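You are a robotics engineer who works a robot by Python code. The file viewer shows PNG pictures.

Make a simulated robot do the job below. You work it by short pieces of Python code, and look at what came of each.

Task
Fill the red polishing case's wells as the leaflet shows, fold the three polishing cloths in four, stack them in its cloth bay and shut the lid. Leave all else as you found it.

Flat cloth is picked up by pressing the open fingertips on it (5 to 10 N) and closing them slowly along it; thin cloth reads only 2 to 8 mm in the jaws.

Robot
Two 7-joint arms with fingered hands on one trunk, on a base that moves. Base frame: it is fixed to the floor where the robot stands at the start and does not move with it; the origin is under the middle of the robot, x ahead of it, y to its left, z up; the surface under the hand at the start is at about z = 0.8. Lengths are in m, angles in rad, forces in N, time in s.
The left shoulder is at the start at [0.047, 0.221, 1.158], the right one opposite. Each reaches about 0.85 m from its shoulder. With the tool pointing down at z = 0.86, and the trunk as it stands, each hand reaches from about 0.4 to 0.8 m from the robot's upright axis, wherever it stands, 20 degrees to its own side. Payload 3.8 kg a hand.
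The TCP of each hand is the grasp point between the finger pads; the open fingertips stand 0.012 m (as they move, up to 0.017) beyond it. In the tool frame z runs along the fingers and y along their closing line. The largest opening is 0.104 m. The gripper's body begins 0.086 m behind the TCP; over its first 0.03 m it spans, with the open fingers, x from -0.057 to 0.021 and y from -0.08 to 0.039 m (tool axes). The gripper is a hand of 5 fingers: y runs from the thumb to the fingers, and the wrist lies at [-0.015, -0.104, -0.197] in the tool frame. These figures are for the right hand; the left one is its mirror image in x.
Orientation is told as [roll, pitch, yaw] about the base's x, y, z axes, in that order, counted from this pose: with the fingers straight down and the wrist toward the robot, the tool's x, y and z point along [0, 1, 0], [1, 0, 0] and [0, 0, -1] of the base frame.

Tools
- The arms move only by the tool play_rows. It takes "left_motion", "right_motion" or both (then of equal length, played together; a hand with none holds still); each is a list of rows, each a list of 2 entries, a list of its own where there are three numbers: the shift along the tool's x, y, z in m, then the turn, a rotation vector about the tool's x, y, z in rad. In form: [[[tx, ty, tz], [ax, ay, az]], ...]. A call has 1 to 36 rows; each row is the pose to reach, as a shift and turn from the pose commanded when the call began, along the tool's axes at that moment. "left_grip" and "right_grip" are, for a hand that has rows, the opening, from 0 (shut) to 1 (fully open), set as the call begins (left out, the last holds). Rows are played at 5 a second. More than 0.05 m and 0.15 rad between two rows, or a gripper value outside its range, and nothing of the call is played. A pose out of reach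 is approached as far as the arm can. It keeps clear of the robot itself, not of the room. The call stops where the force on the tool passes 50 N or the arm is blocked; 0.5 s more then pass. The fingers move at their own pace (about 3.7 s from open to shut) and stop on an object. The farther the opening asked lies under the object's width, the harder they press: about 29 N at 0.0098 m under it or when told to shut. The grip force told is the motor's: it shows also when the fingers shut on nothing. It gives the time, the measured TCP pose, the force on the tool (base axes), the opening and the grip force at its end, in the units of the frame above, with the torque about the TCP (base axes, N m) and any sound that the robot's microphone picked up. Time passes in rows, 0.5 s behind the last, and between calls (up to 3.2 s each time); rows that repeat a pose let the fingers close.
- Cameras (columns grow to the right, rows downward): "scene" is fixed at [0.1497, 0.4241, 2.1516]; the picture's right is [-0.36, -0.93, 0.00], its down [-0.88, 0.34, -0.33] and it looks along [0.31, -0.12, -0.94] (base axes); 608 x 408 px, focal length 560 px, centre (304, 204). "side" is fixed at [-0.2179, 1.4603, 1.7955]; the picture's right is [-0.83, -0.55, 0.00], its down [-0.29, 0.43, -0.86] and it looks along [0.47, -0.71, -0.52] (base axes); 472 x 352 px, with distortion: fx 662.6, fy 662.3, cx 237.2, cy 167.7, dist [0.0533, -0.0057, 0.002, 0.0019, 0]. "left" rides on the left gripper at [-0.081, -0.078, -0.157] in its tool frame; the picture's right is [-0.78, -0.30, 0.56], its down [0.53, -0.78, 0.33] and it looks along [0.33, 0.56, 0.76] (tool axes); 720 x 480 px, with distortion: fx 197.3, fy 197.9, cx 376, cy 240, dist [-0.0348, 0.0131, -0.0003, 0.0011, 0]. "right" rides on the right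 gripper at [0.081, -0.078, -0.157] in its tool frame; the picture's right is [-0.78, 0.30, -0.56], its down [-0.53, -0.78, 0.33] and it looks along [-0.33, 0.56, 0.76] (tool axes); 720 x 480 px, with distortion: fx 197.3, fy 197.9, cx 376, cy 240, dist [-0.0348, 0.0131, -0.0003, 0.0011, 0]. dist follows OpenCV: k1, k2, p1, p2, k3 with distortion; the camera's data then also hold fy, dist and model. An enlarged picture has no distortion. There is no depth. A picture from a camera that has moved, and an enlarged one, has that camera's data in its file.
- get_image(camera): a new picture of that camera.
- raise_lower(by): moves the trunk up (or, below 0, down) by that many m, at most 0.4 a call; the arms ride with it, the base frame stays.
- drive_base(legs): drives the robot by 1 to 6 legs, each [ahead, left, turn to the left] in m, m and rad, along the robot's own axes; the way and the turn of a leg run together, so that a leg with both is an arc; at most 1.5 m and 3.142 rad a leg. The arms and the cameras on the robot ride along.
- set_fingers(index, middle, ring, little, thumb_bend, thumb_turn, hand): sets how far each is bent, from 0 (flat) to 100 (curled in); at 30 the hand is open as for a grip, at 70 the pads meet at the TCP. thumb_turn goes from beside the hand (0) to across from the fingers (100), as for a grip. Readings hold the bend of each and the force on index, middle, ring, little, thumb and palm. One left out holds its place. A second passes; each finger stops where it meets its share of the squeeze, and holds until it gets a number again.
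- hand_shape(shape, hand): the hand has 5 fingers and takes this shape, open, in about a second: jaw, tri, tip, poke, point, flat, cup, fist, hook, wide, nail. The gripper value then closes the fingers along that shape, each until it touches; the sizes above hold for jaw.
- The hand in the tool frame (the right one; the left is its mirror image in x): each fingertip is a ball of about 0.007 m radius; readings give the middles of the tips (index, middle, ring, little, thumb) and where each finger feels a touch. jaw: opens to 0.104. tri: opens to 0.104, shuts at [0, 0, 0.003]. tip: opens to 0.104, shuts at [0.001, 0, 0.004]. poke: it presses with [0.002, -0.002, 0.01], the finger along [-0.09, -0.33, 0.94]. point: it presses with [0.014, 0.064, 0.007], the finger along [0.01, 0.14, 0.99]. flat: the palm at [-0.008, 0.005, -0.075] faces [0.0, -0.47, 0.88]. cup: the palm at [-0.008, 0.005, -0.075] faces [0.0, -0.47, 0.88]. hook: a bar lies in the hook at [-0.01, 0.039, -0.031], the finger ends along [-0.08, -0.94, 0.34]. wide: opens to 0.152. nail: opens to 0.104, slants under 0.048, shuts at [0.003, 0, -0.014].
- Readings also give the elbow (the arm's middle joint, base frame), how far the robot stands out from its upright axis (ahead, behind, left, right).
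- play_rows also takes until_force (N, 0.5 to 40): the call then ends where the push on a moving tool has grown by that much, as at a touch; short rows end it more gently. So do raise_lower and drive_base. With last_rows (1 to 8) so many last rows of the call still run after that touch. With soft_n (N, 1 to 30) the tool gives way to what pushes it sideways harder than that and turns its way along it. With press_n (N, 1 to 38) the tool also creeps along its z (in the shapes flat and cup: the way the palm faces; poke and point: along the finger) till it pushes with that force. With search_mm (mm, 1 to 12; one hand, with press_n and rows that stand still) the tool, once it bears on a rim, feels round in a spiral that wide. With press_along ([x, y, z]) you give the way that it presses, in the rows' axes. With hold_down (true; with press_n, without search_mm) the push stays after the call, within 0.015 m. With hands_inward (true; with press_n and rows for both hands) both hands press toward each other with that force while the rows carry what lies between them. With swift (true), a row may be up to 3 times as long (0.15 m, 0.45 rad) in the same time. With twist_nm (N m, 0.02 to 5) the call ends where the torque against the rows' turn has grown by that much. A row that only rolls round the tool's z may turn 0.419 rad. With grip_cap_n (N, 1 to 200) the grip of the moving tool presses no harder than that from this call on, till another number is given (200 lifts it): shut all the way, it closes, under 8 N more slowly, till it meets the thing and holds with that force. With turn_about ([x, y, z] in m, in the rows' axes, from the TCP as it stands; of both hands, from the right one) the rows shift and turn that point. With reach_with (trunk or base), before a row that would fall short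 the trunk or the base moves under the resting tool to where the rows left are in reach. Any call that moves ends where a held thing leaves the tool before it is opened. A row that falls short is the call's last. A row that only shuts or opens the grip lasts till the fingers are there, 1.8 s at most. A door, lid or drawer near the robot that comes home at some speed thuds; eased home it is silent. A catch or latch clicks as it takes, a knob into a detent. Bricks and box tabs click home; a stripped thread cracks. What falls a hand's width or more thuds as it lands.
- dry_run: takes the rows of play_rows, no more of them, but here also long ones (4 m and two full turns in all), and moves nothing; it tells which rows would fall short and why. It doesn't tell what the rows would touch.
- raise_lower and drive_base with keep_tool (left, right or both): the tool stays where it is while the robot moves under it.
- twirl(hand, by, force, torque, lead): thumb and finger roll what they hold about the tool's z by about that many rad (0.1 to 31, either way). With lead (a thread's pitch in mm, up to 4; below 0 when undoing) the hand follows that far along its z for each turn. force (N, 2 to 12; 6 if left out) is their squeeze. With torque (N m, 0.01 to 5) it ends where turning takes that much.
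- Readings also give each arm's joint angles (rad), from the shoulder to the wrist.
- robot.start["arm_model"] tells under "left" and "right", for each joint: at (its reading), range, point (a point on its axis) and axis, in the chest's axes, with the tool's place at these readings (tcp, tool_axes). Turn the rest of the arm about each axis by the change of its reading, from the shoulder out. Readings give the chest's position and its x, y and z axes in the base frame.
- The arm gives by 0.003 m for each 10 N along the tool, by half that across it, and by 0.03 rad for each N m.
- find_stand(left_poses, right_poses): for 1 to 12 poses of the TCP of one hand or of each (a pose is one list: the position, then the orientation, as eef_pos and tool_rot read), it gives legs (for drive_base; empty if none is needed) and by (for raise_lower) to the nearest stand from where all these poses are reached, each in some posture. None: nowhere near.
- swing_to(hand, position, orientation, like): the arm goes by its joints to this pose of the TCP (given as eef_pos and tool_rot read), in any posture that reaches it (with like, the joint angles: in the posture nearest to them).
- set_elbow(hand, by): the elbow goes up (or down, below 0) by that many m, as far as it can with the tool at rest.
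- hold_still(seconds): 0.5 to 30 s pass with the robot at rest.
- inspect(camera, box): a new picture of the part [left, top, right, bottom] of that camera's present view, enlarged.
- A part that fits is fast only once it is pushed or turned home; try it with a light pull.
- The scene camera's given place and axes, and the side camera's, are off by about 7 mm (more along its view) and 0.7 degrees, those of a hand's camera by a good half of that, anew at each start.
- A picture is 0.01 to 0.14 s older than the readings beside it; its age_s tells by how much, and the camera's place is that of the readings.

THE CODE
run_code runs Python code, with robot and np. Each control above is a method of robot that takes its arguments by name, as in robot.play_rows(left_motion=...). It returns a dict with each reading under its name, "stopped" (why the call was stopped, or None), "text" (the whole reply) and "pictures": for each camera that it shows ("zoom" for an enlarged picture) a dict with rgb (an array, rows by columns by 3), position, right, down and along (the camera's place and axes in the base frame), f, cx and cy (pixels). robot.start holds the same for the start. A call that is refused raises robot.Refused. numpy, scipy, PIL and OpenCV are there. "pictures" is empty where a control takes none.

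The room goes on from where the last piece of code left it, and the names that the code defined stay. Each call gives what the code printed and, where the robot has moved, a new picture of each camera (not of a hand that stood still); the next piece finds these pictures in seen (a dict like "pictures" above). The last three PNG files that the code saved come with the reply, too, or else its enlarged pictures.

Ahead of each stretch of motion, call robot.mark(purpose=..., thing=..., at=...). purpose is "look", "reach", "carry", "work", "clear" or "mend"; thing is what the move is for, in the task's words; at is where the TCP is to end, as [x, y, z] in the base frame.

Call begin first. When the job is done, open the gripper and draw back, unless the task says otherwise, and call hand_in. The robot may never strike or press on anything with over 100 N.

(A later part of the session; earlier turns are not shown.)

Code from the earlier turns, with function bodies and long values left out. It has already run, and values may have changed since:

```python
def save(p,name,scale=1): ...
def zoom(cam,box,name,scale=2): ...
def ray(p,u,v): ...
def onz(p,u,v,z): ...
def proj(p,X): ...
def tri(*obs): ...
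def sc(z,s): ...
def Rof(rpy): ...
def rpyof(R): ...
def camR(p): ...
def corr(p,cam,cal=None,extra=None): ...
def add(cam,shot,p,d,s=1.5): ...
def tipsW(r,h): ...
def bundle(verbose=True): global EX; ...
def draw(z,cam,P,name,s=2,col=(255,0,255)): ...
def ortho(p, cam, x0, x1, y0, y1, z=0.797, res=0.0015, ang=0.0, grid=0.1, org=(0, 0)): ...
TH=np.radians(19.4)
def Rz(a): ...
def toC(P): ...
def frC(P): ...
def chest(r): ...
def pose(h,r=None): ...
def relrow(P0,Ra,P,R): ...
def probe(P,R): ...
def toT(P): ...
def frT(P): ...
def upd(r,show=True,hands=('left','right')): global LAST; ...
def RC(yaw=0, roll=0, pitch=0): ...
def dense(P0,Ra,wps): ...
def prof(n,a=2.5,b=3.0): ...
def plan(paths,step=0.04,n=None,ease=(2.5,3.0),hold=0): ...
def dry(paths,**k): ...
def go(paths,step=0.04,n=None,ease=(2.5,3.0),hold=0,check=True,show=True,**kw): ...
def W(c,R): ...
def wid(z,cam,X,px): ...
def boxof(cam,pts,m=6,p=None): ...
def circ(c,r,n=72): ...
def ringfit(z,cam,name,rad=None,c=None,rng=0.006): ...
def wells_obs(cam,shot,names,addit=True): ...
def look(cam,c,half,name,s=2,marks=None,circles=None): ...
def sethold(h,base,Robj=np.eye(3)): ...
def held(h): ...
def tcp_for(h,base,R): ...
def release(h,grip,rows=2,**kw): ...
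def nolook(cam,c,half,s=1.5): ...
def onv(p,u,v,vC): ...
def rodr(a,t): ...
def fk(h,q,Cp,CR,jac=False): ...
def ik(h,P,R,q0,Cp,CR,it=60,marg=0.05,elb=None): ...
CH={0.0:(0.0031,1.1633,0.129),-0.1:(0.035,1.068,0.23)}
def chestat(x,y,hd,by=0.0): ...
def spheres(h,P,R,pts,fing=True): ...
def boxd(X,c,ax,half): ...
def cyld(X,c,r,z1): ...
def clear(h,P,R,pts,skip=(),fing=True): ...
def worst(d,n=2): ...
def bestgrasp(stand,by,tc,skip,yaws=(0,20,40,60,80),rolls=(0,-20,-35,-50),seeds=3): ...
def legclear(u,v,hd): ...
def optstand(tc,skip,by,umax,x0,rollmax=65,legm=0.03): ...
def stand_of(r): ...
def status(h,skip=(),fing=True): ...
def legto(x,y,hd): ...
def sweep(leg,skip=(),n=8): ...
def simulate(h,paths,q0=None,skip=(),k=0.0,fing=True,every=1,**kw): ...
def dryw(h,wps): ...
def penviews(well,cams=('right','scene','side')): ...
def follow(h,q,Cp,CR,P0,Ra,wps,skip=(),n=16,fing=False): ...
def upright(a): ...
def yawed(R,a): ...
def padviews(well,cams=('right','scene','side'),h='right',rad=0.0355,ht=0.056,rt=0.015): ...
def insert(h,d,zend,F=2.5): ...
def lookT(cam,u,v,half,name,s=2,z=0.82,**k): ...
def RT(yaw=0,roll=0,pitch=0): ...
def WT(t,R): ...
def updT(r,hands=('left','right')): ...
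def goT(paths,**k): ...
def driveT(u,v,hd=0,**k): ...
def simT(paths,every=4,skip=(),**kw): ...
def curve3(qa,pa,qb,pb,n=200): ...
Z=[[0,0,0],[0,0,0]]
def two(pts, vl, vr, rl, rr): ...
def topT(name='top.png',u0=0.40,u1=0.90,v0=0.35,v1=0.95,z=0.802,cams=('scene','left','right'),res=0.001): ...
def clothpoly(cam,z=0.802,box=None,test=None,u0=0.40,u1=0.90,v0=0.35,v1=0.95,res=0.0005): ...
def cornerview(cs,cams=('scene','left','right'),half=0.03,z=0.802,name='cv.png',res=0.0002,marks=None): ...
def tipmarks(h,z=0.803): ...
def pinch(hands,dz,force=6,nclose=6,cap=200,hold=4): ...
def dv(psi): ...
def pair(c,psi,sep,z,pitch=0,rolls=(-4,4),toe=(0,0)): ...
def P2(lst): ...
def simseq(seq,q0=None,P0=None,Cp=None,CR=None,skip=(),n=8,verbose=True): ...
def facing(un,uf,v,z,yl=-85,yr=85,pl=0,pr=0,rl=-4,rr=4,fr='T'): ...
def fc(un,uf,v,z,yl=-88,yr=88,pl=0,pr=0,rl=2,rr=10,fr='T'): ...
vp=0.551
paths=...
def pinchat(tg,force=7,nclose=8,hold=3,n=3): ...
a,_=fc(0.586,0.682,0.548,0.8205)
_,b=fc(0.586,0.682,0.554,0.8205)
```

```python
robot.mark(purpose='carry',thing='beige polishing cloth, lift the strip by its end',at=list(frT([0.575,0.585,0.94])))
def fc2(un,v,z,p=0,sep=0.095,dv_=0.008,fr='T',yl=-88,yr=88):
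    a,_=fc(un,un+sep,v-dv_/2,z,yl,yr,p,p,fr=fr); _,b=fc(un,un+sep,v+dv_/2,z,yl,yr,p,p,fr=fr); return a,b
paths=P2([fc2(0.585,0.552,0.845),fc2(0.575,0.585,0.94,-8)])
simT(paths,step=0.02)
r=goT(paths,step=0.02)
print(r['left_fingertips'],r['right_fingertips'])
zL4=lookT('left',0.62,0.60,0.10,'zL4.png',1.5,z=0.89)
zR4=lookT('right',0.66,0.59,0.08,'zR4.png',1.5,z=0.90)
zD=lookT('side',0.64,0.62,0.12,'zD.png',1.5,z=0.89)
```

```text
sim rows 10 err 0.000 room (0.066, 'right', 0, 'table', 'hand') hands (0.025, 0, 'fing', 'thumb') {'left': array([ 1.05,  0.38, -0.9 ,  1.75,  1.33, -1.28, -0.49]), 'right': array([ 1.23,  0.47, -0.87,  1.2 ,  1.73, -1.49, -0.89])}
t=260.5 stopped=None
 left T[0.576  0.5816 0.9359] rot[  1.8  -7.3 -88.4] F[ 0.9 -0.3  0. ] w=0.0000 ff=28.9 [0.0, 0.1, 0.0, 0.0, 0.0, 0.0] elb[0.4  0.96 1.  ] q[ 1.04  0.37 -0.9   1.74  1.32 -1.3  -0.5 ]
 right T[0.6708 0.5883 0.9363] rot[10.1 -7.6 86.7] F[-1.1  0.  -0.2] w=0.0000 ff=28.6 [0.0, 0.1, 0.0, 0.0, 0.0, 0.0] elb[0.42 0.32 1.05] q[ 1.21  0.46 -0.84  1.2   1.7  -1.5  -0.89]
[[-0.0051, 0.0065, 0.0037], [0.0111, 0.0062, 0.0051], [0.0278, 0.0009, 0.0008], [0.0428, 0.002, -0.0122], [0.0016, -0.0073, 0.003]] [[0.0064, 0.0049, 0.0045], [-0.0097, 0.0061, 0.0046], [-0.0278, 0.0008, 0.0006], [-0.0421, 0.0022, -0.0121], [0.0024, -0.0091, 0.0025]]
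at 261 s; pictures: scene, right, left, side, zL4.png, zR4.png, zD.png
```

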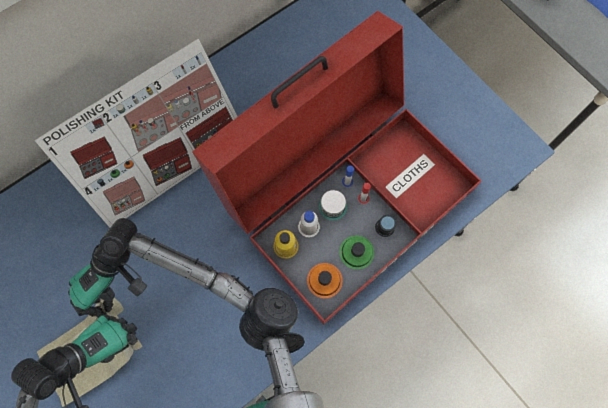

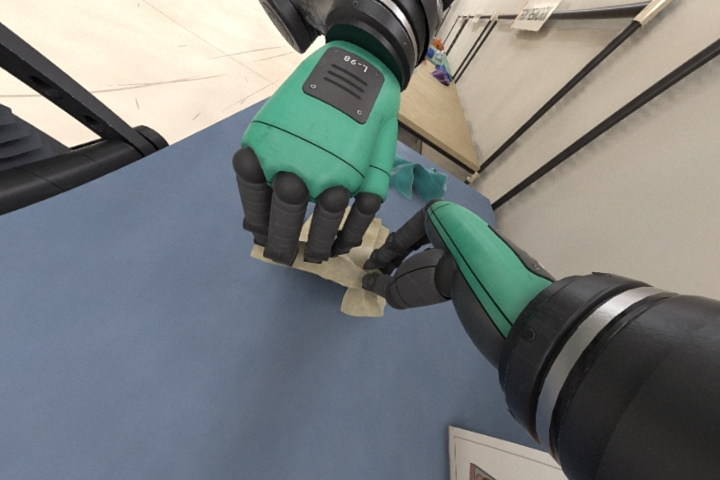

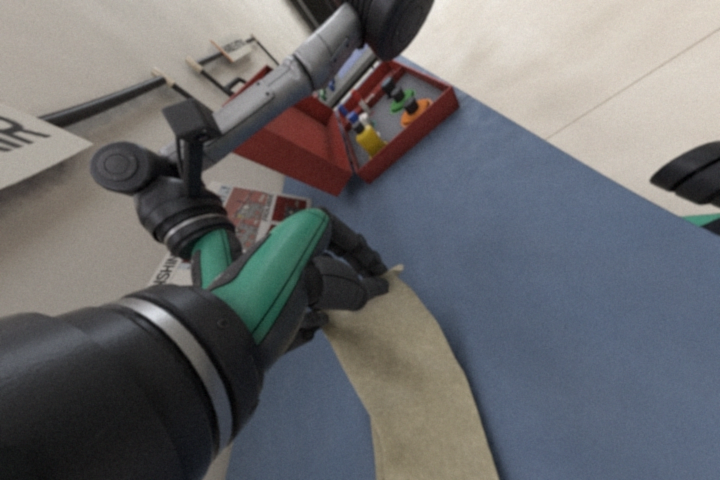

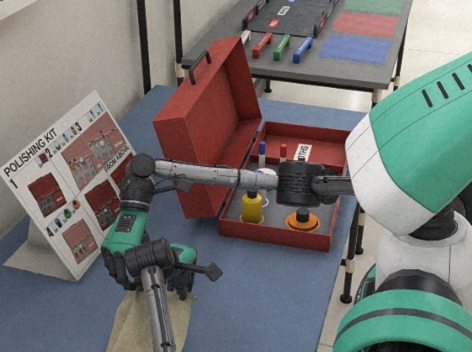

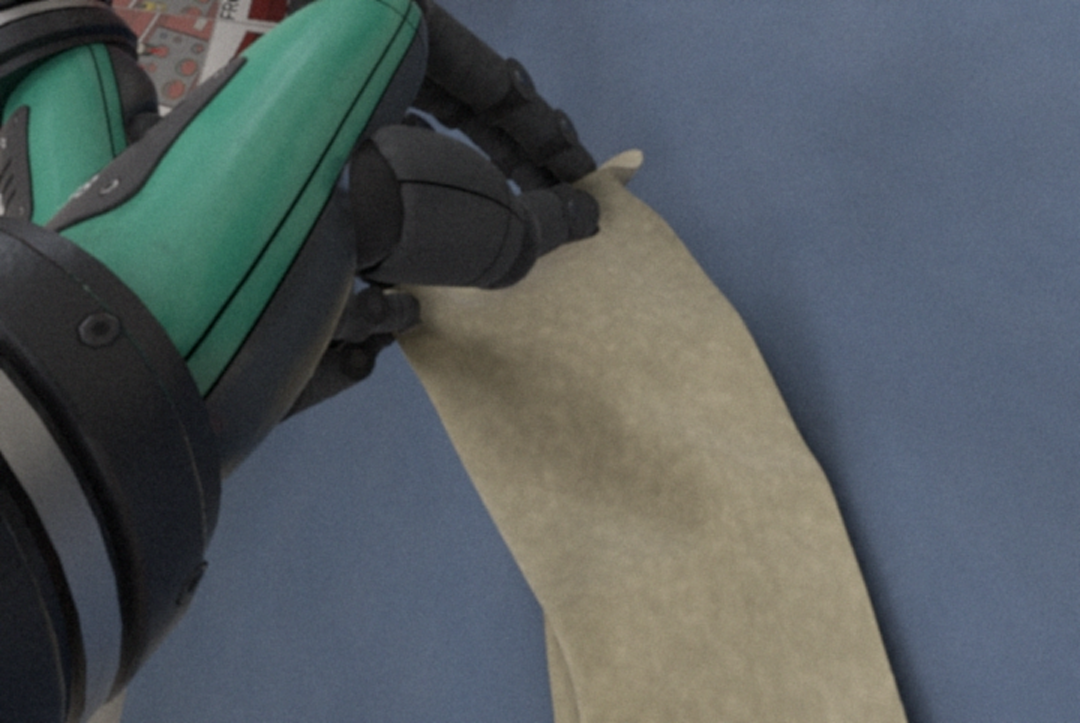

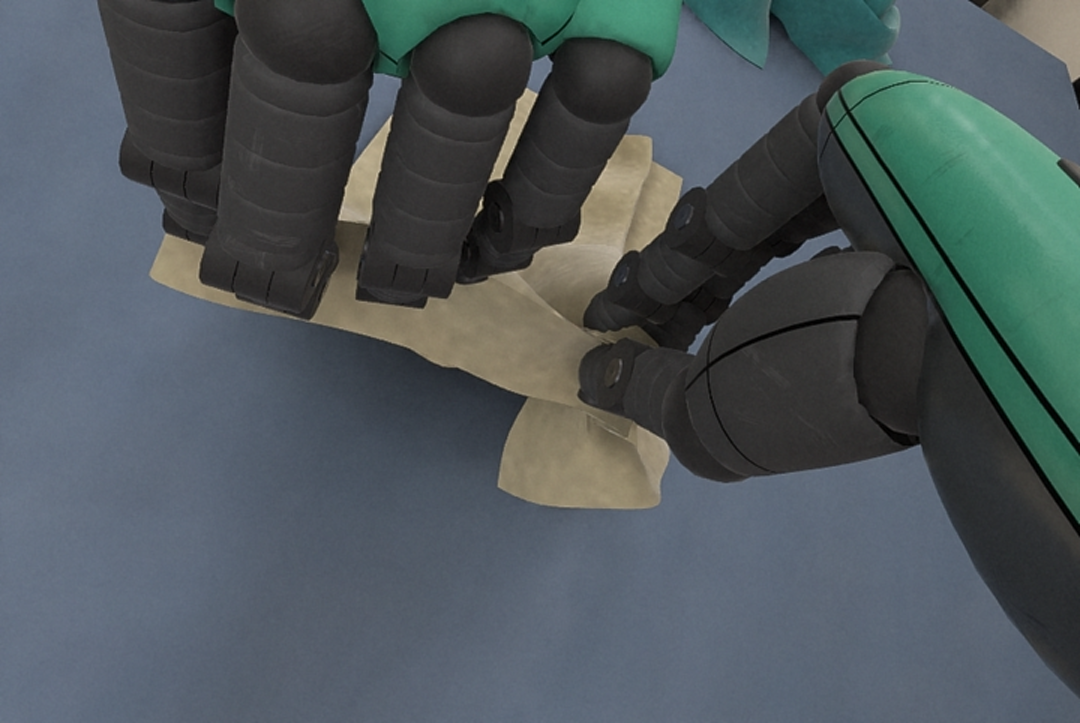

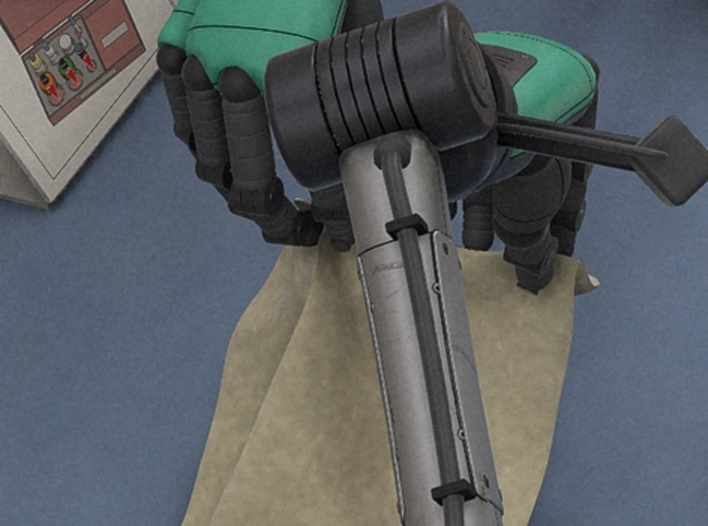

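```python
print(CH)
carry=fc2(0.53,0.60,1.23,-45)
q,cur=simseq([('mid',fc2(0.555,0.61,1.08,-25)),('carry',carry)])
paths=P2([fc2(0.555,0.61,1.08,-25),carry]); print(dry(paths,step=0.03))
bC=frC([0.02,-0.16,0]); Cp,CR=chestat(bC[0],bC[1],TH); print('base T',toT(bC))
P0={h:fk(h,q[h],Cp,CR)[:2] for h in q}; print({h:toC(P0[h][0]) for h in P0})
simseq([('over',fc2(0.445,-0.31,1.13,-30,fr='C')),('touch',fc2(0.445,-0.25,1.06,-20,fr='C')),('half',fc2(0.445,-0.14,0.93,-5,fr='C')),('down',fc2(0.445,-0.26,0.825,0,fr='C'))],q0=q,P0=P0,Cp=Cp,CR=CR,skip=('case',));
```

```text
{0.0: (0.0031, 1.1633, 0.129), -0.1: (0.047, 1.0556, 0.2675)}
mid      err 0.000 (0.139, 'left', 'table', 'elbow') (0.03, 'fing', 'thumb') [ 1.05  0.46 -0.62  1.92  1.58 -1.28 -0.44] [ 1.24  0.5  -0.65  1.39  1.89 -1.45 -0.69]
carry    err 0.000 (0.153, 'left', 'table', 'elbow') (0.027, 'fing', 'fing') [ 1.14  0.36 -0.44  1.95  1.7  -1.17 -0.31] [ 1.27  0.53 -0.44  1.5   2.06 -1.33 -0.52]
every row is in reach (13 rows)
base T [ 0.0282 -0.1588  0.    ]
{'left': array([ 0.4229, -0.2183,  1.2331]), 'right': array([ 0.518 , -0.2105,  1.2333])}
over     err 0.000 (0.133, 'right', 'lid', 'hand') (0.027, 'fing', 'fing') [ 1.22  0.21 -0.76  1.77  1.46 -1.16 -0.31] [ 1.24  0.65 -0.49  1.32  2.04 -1.62 -0.75]
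touch    err 0.000 (0.107, 'right', 'lid', 'hand') (0.03, 'fing', 'fing') [ 1.14  0.37 -0.78  1.87  1.47 -1.25 -0.36] [ 1.22  0.57 -0.64  1.39  1.88 -1.55 -0.74]
half     err 0.000 (0.072, 'right', 'lid', 'wrist') (0.027, 'fing', 'thumb') [ 0.96  0.65 -0.83  1.95  1.43 -1.31 -0.54] [ 1.22  0.31 -0.92  1.26  1.59 -1.42 -0.72]
down     err 0.000 (0.048, 'right', 'lid', 'hand') (0.025, 'fing', 'thumb') [ 0.96  0.29 -1.1   1.65  1.11 -1.18 -0.47] [ 1.06  0.51 -0.93  1.22  1.59 -1.42 -0.99]
at 261 s; pictures: scene, side
```

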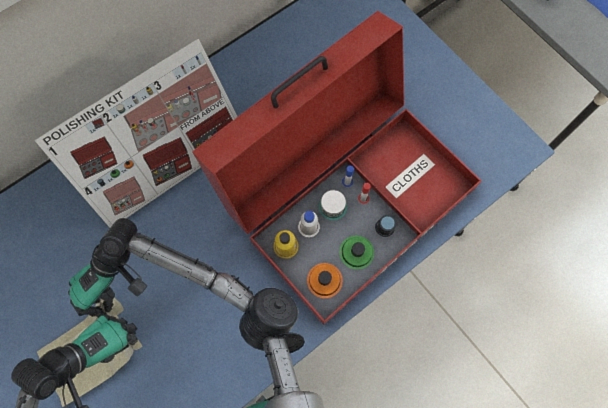

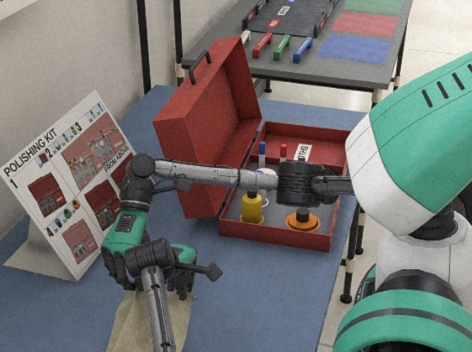

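```python
carry=fc2(0.53,0.60,1.22,-22,sep=0.094)
paths=P2([fc2(0.555,0.61,1.08,-15,sep=0.094),carry]); simT(paths,step=0.028)
robot.mark(purpose='carry',thing='beige polishing cloth, to the cloth bay',at=list(carry[0][0]))
r=goT(paths,step=0.028)
print(r['left_fingertips'],r['right_fingertips'])
sweep(legto(bC[0],bC[1],TH))
zL4=lookT('left',0.58,0.60,0.17,'zL4.png',1.5,z=1.07)
zR4=lookT('right',0.58,0.59,0.17,'zR4.png',1.5,z=1.07)
zD=lookT('side',0.58,0.60,0.17,'zD.png',1.5,z=1.07)
```

```text
sim rows 14 err 0.000 room (0.138, 'left', 0, 'table', 'elbow') hands (0.029, 0, 'fing', 'thumb') {'left': array([ 1.43,  0.31, -0.58,  1.8 ,  1.64, -1.48, -0.18]), 'right': array([ 1.55,  0.45, -0.62,  1.31,  1.93, -1.63, -0.47])}
t=264.2 stopped=None
 left T[0.5309 0.5975 1.2202] rot[  2.  -21.9 -88.8] F[1.4 0.  0. ] w=0.0000 ff=29.4 [0.1, 0.1, 0.0, 0.0, 0.1, 0.1] elb[0.45 0.95 1.1 ] q[ 1.43  0.32 -0.58  1.79  1.65 -1.48 -0.19]
 right T[0.6252 0.6042 1.22  ] rot[ 10.9 -21.7  83.9] F[-1.7 -0.1  0. ] w=0.0000 ff=29.4 [0.0, 0.1, 0.1, 0.0, 0.0, 0.0] elb[0.44 0.32 1.14] q[ 1.55  0.46 -0.62  1.31  1.94 -1.62 -0.47]
[[-0.0051, 0.0065, 0.0037], [0.011, 0.006, 0.0063], [0.0278, 0.0009, 0.0008], [0.0428, 0.002, -0.0122], [0.0016, -0.0073, 0.003]] [[0.0064, 0.0049, 0.0045], [-0.0104, 0.007, 0.0047], [-0.0278, 0.0008, 0.0006], [-0.0421, 0.0022, -0.0121], [0.0024, -0.0091, 0.0025]]
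0.12 [0.107 0.551] leg 0.777 [('left', array([0.54, 0.47, 1.22]), [('table', 0.243, 'elbow'), ('lid', 0.313, 'fing')]), ('right', array([0.64, 0.47, 1.22]), [('lid', 0.184, 'fore'), ('by', 0.192, 'elbow')])]
0.25 [0.093 0.45 ] leg 0.680 [('left', array([0.52, 0.37, 1.22]), [('table', 0.243, 'elbow'), ('lid', 0.252, 'fing')]), ('right', array([0.62, 0.38, 1.22]), [('lid', 0.18, 'thumb'), ('bw', 0.199, 'elbow')])]
0.38 [0.081 0.349] leg 0.583 [('left', array([0.51, 0.28, 1.22]), [('lid', 0.218, 'fing'), ('table', 0.243, 'elbow')]), ('right', array([0.6 , 0.28, 1.22]), [('lid', 0.151, 'thumb'), ('penR', 0.206, 'elbow')])]
0.50 [0.069 0.247] leg 0.488 [('left', array([0.49, 0.18, 1.22]), [('lid', 0.219, 'fing'), ('table', 0.243, 'elbow')]), ('right', array([0.58, 0.18, 1.22]), [('lid', 0.144, 'fing'), ('penR', 0.201, 'elbow')])]
0.62 [0.058 0.146] leg 0.394 [('left', array([0.47, 0.08, 1.22]), [('lid', 0.232, 'fing'), ('table', 0.243, 'elbow')]), ('right', array([0.57, 0.09, 1.22]), [('lid', 0.153, 'fing'), ('case', 0.229, 'elbow')])]
0.75 [0.047 0.044] leg 0.304 [('left', array([ 0.46, -0.02,  1.22]), [('case', 0.229, 'elbow'), ('table', 0.243, 'elbow')]), ('right', array([ 0.55, -0.01,  1.22]), [('lid', 0.162, 'fing'), ('case', 0.229, 'elbow')])]
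0.88 [ 0.037 -0.057] leg 0.219 [('left', array([ 0.44, -0.12,  1.22]), [('case', 0.198, 'elbow'), ('padO', 0.21, 'elbow')]), ('right', array([ 0.54, -0.11,  1.22]), [('lid', 0.172, 'fing'), ('case', 0.237, 'elbow')])]
1.00 [ 0.028 -0.159] leg 0.145 [('left', array([ 0.43, -0.21,  1.22]), [('padO', 0.196, 'elbow'), ('case', 0.196, 'elbow')]), ('right', array([ 0.52, -0.21,  1.22]), [('lid', 0.182, 'fing'), ('case', 0.273, 'elbow')])]
at 265 s; pictures: scene, right, left, side, zL4.png, zR4.png, zD.png
```

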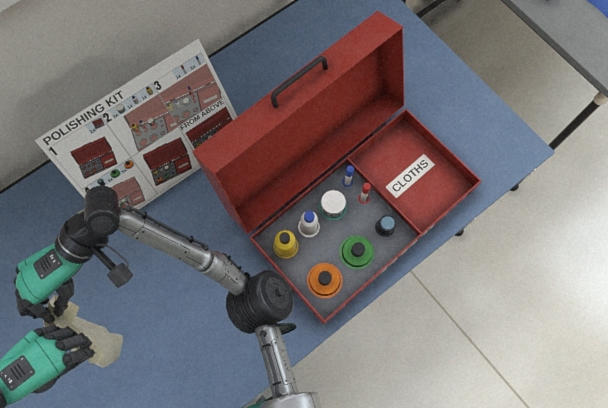

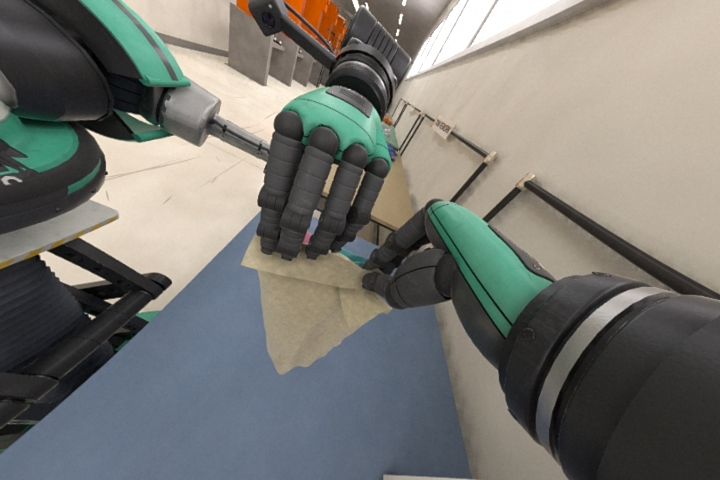

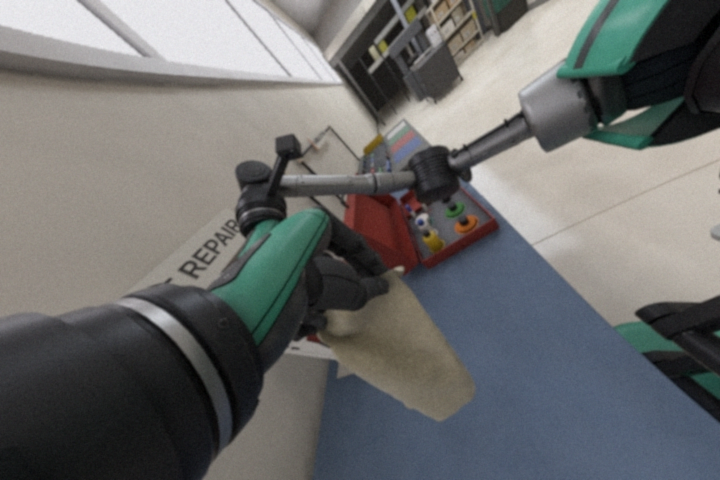

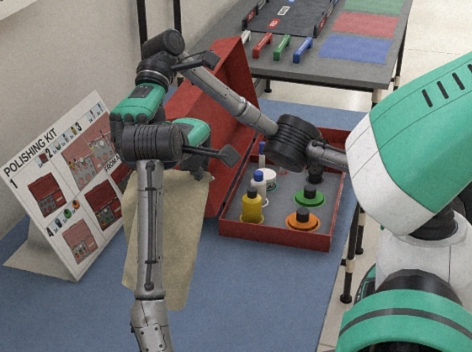

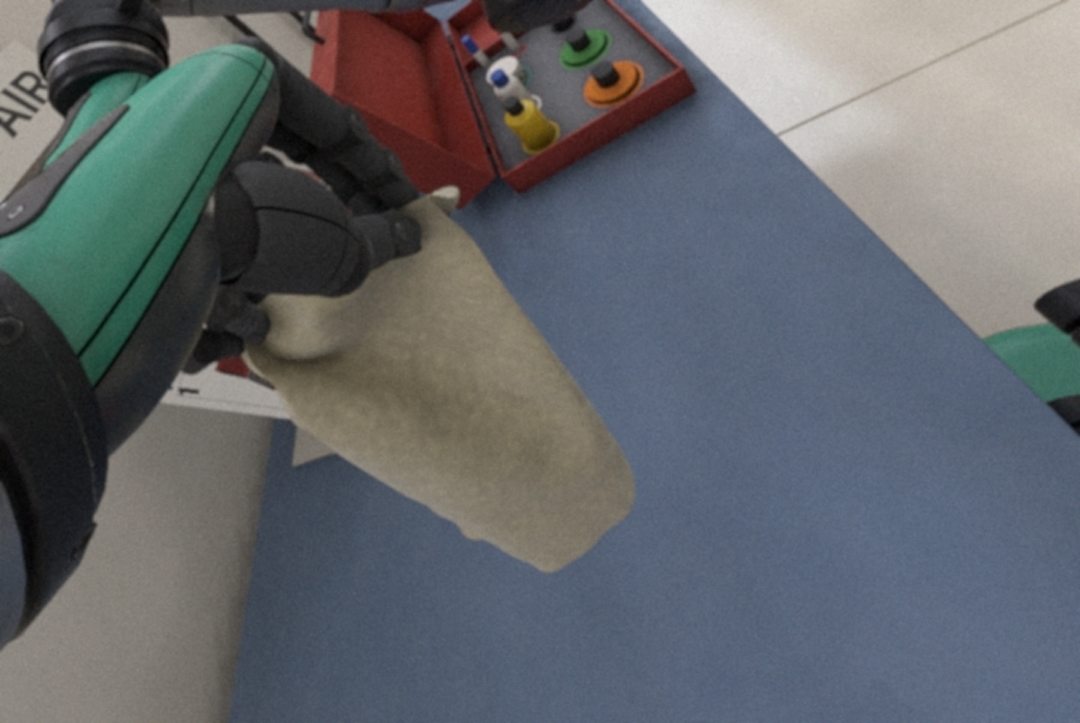

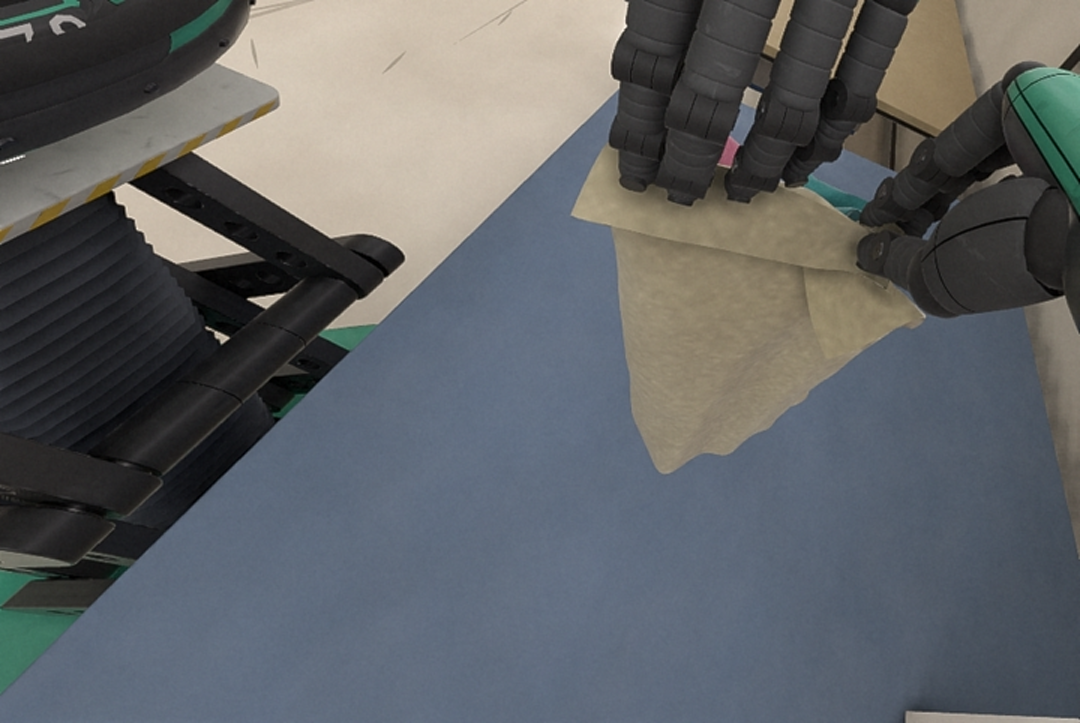

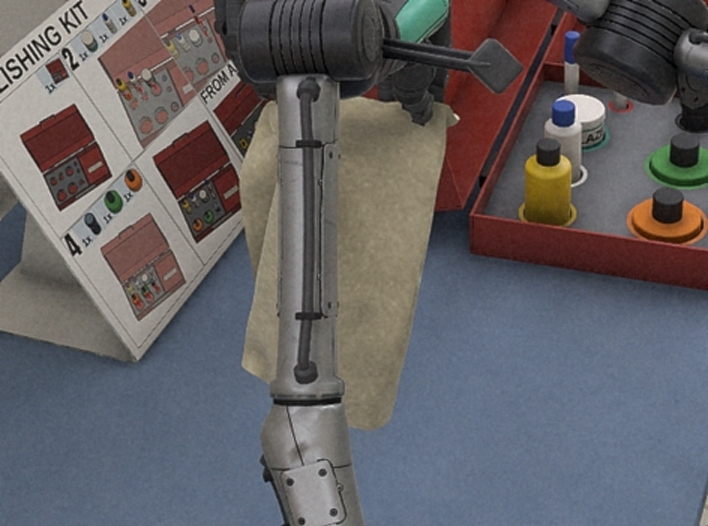

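```python
robot.mark(purpose='carry',thing='beige polishing cloth, to the cloth bay',at=list(frC([0.43,-0.21,1.22])))
r=updT(robot.drive_base(legs=[legto(bC[0],bC[1],TH)]))
print(r['robot x, y, heading'],toC([*r['robot x, y, heading'][:2],0]),np.degrees(r['robot x, y, heading'][2]-TH),[toC(r[h+'_eef_pos']) for h in ('left','right')])
```

```text
t=269.9 stopped=None
 left T[ 0.4381 -0.1866  1.2204] rot[  2.1 -21.9 -86.1] F[ 2.  -0.1  0.1] w=0.0000 ff=29.2 [0.0, 0.1, 0.1, 0.0, 0.1, 0.0] elb[0.34 0.16 1.1 ] q[ 1.43  0.32 -0.58  1.79  1.65 -1.48 -0.18]
 right T[ 0.5321 -0.1761  1.2201] rot[ 10.9 -21.8  86.5] F[-2.4 -0.4  0.3] w=0.0000 ff=29.0 [0.1, 0.0, 0.1, 0.0, 0.0, 0.0] elb[ 0.36 -0.47  1.14] q[ 1.55  0.46 -0.62  1.31  1.94 -1.62 -0.47]
[0.0655, -0.1326, 0.338] [ 0.0177 -0.1468  0.    ] -0.03402652457817229 [array([ 0.4279, -0.2089,  1.2204]), array([ 0.5223, -0.2032,  1.2201])]
at 270 s; pictures: scene, right, left, side
```

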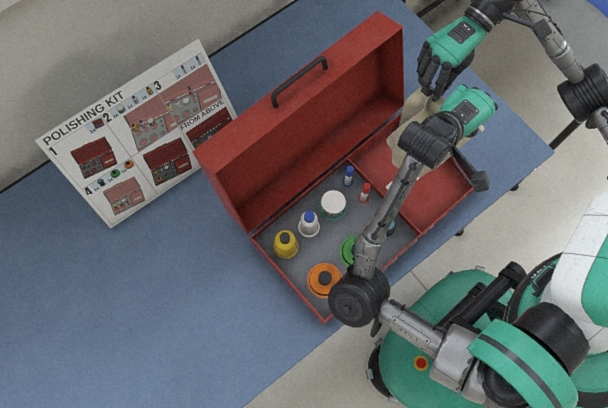

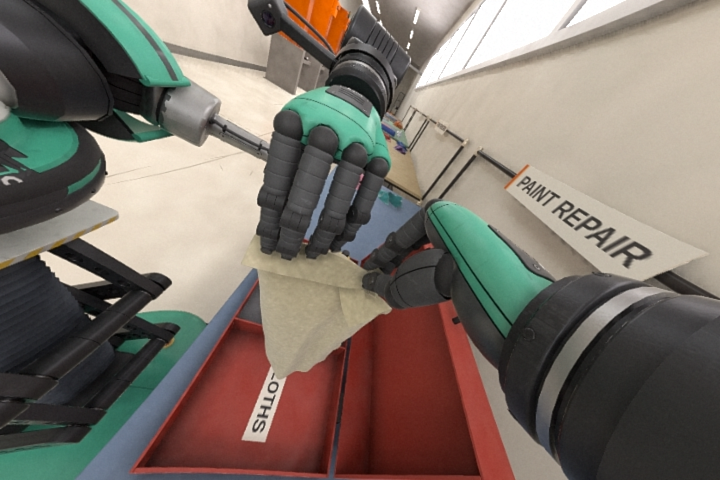

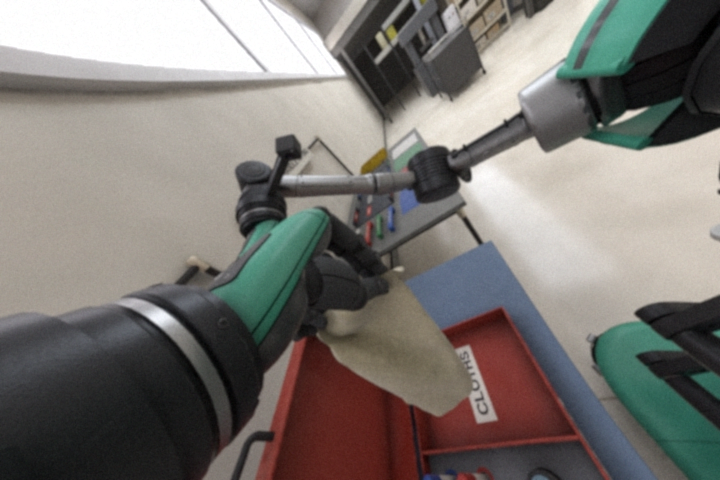

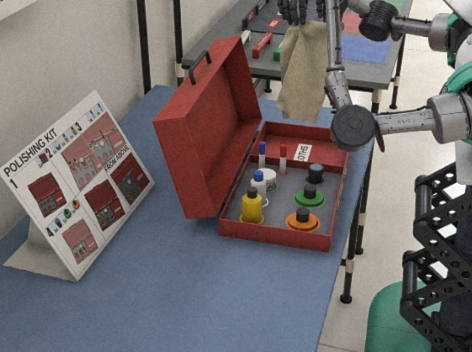

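```python
zD=sc(zoom('side',[250,0,370,150],'zD.png',2),2)
zR3=sc(zoom('right',[220,220,420,400],'zR.png',2),2)
zL3=sc(zoom('left',[290,250,500,430],'zL.png',1.5),1.5)
```

```text
at 272 s; pictures: zD.png, zR.png, zL.png
```

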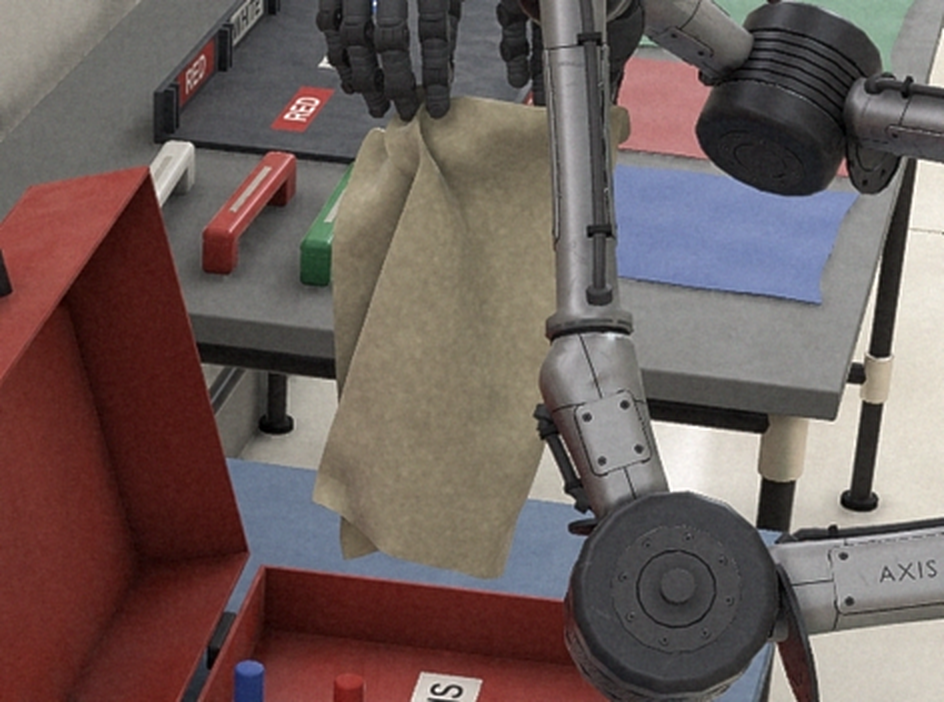

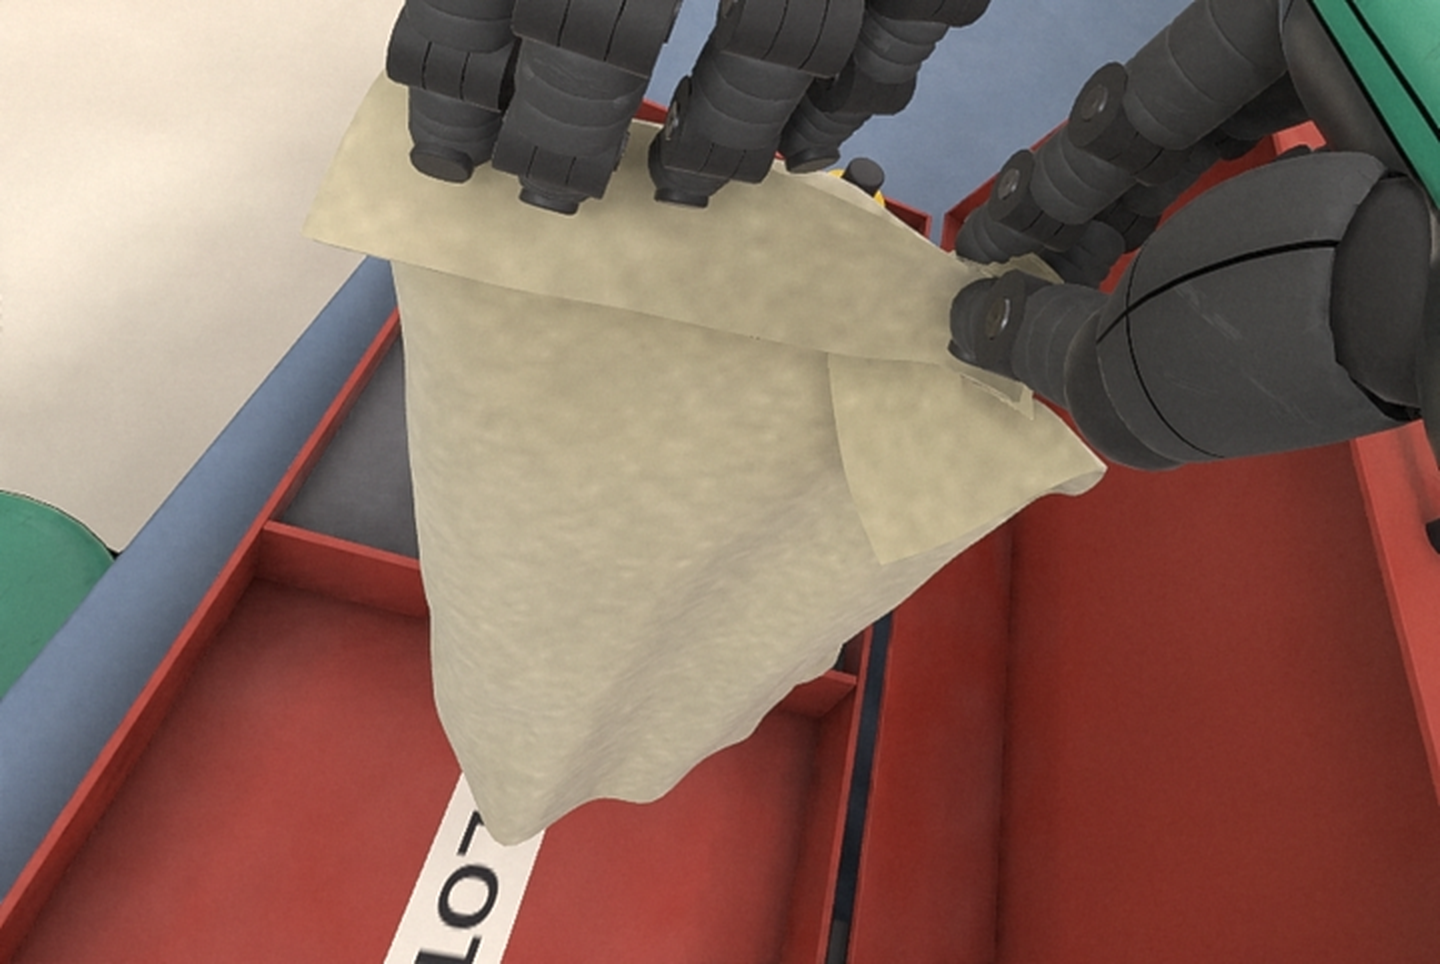

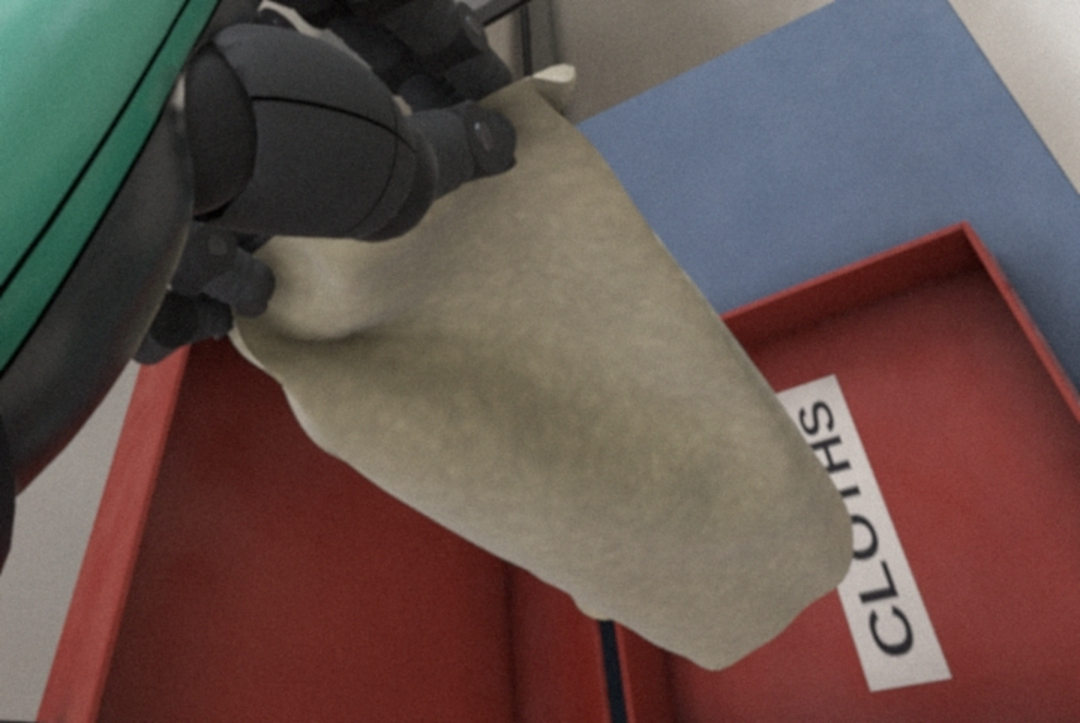

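```python
qL,qR,qD=corr(zL3,'left'),corr(zR3,'right'),corr(zD,'side')
def curveC(qa,pa,qb,pb): 
    o=curve3(qa,pa,qb,pb); return np.round(np.c_[toC(frT(o[:,:3])),o[:,3]],3)
Lout=[(330,450),(500,560),(575,595),(590,618),(620,622),(718,670),(760,652),(800,610),(850,565),(845,510),(740,340),(600,150)]
Rout=[(405,400),(435,700),(490,835),(510,845),(530,838),(600,798),(650,802),(700,760),(750,735),(790,690),(835,665),(845,640),(1000,520)]
print(curveC(qD,[(315,497),(345,557),(380,550),(440,565),(500,578),(530,490),(340,400),(335,230)],qL,Lout))
print(curveC(qD,[(315,497),(345,557),(380,550),(440,565),(500,578),(530,490),(340,400),(335,230)],qR,Rout))
print(curveC(qR,[(510,845),(650,802),(750,735),(835,665)],qL,Lout))
zS=look('scene',frC([0.5,-0.2,0.95]),0.12,'zS.png',2)
```

```text
[[ 0.576 -0.178  0.977  0.   ]
 [ 0.554 -0.164  0.948  0.   ]
 [ 0.584 -0.48   0.79   0.   ]
 [ 0.522 -0.34   0.857  0.   ]
 [ 0.466 -0.198  0.927  0.   ]
 [ 0.451 -0.196  0.988  0.   ]
 [ 0.563 -0.176  1.042  0.   ]
 [ 0.571 -0.195  1.136  0.003]]
[[ 0.575 -0.172  0.981  0.   ]
 [ 0.558 -0.185  0.936  0.   ]
 [ 0.54  -0.203  0.934  0.   ]
 [ 0.505 -0.218  0.921  0.   ]
 [ 0.465 -0.193  0.93   0.   ]
 [ 0.451 -0.194  0.989  0.   ]
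 [ 0.564 -0.184  1.039  0.   ]
 [ 0.568 -0.194  1.136  0.005]]
[[ 0.508 -0.198  0.834  0.001]
 [ 0.556 -0.176  0.84   0.   ]
 [ 0.572 -0.171  0.914  0.   ]
 [ 0.571 -0.179  1.004  0.   ]]
at 272 s; pictures: zS.png
```

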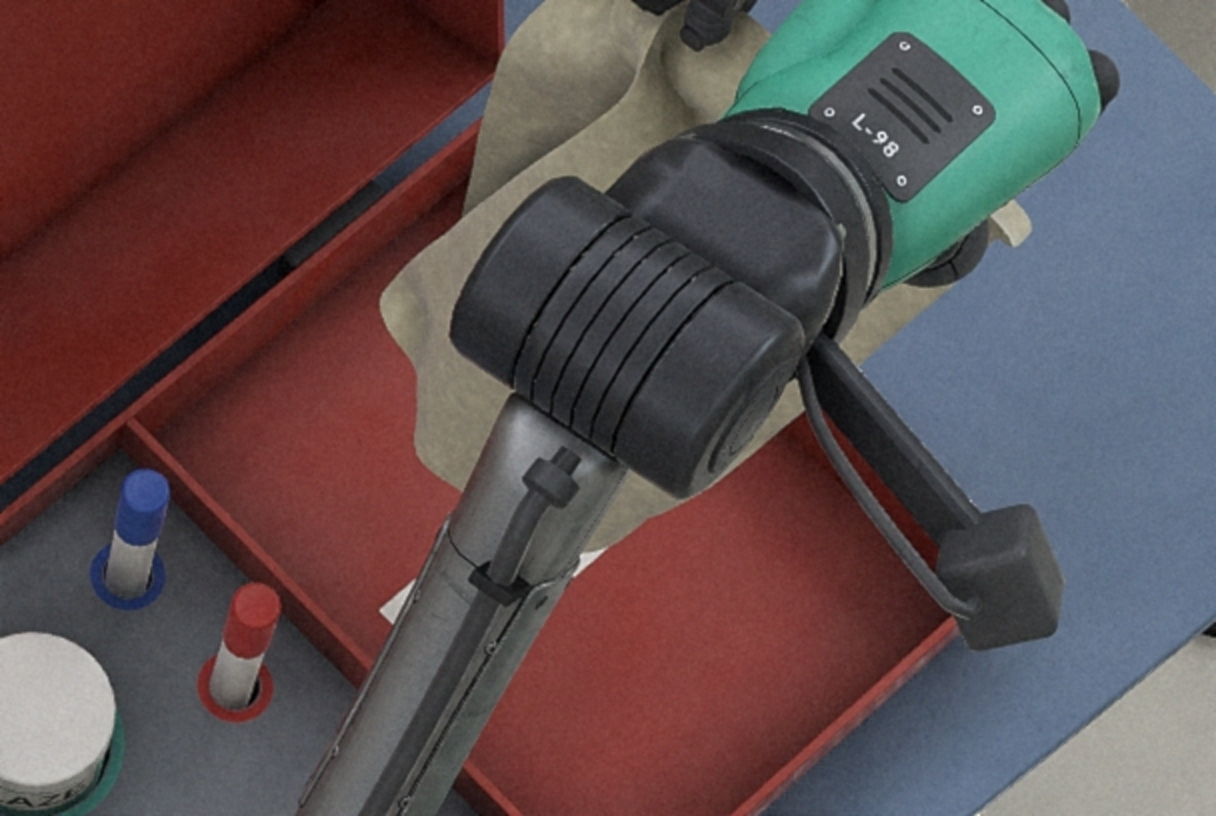

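```python
def fs(un,v,z,ang,p=0,sep=0.091,sk=0.016,fr='C',dv0=0.004,yl=-88,yr=88,rl=2,rr=10):
    # ang: direction of the strip toward its held end; 90 = up, 0 = left, 180 = right
    t=np.array([np.cos(np.radians(ang)),np.sin(np.radians(ang))])*sk/2
    a,_=fc(un,un+sep,v+t[0]-dv0/2,z+t[1],yl,yr,p,p,rl,rr,fr=fr); _,b=fc(un,un+sep,v-t[0]+dv0/2,z-t[1],yl,yr,p,p,rl,rr,fr=fr); return a,b
paths=P2([fs(0.44,-0.33,1.19,90,-20),fs(0.447,-0.395,1.14,90,-17),fs(0.447,-0.385,1.085,90,-15)])
simT(paths,step=0.025)
robot.mark(purpose='work',thing='beige polishing cloth, second fold in the cloth bay',at=list(paths['left'][-1][0]))
r=goT(paths,step=0.025)
zD=look('side',frC([0.5,-0.35,0.95]),0.17,'zD.png',1.5)
zR3=look('right',frC([0.5,-0.36,0.88]),0.12,'zR.png',1.5)
zL3=look('left',frC([0.5,-0.36,0.88]),0.12,'zL.png',1.5)
```

```text
sim rows 14 err 0.000 room (0.129, 'right', 13, 'lid', 'hand') hands (0.026, 7, 'fing', 'hand') {'left': array([ 1.43, -0.04, -0.97,  1.47,  1.35, -1.23, -0.22]), 'right': array([ 1.29,  0.75, -0.58,  1.23,  1.94, -1.82, -0.9 ])}
t=275.3 stopped=None
 left T[ 0.4661 -0.3621  1.0935] rot[  2.  -15.1 -85.4] F[-0.2 -0.2  0.2] w=0.0000 ff=28.7 [0.0, 0.0, 0.0, 0.0, 0.0, 0.0] elb[0.36 0.07 1.12] q[ 1.55  0.04 -1.11  1.48  1.48 -1.1  -0.19]
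 right T[ 0.5575 -0.353   1.0775] rot[ 10.3 -14.8  88.2] F[-0.2 -0.2  0.1] w=0.0000 ff=29.1 [0.0, 0.1, 0.0, 0.0, 0.0, 0.0] elb[ 0.31 -0.54  1.09] q[ 1.29  0.75 -0.57  1.23  1.95 -1.82 -0.9 ]
at 276 s; pictures: scene, right, left, side, zD.png, zR.png, zL.png
```

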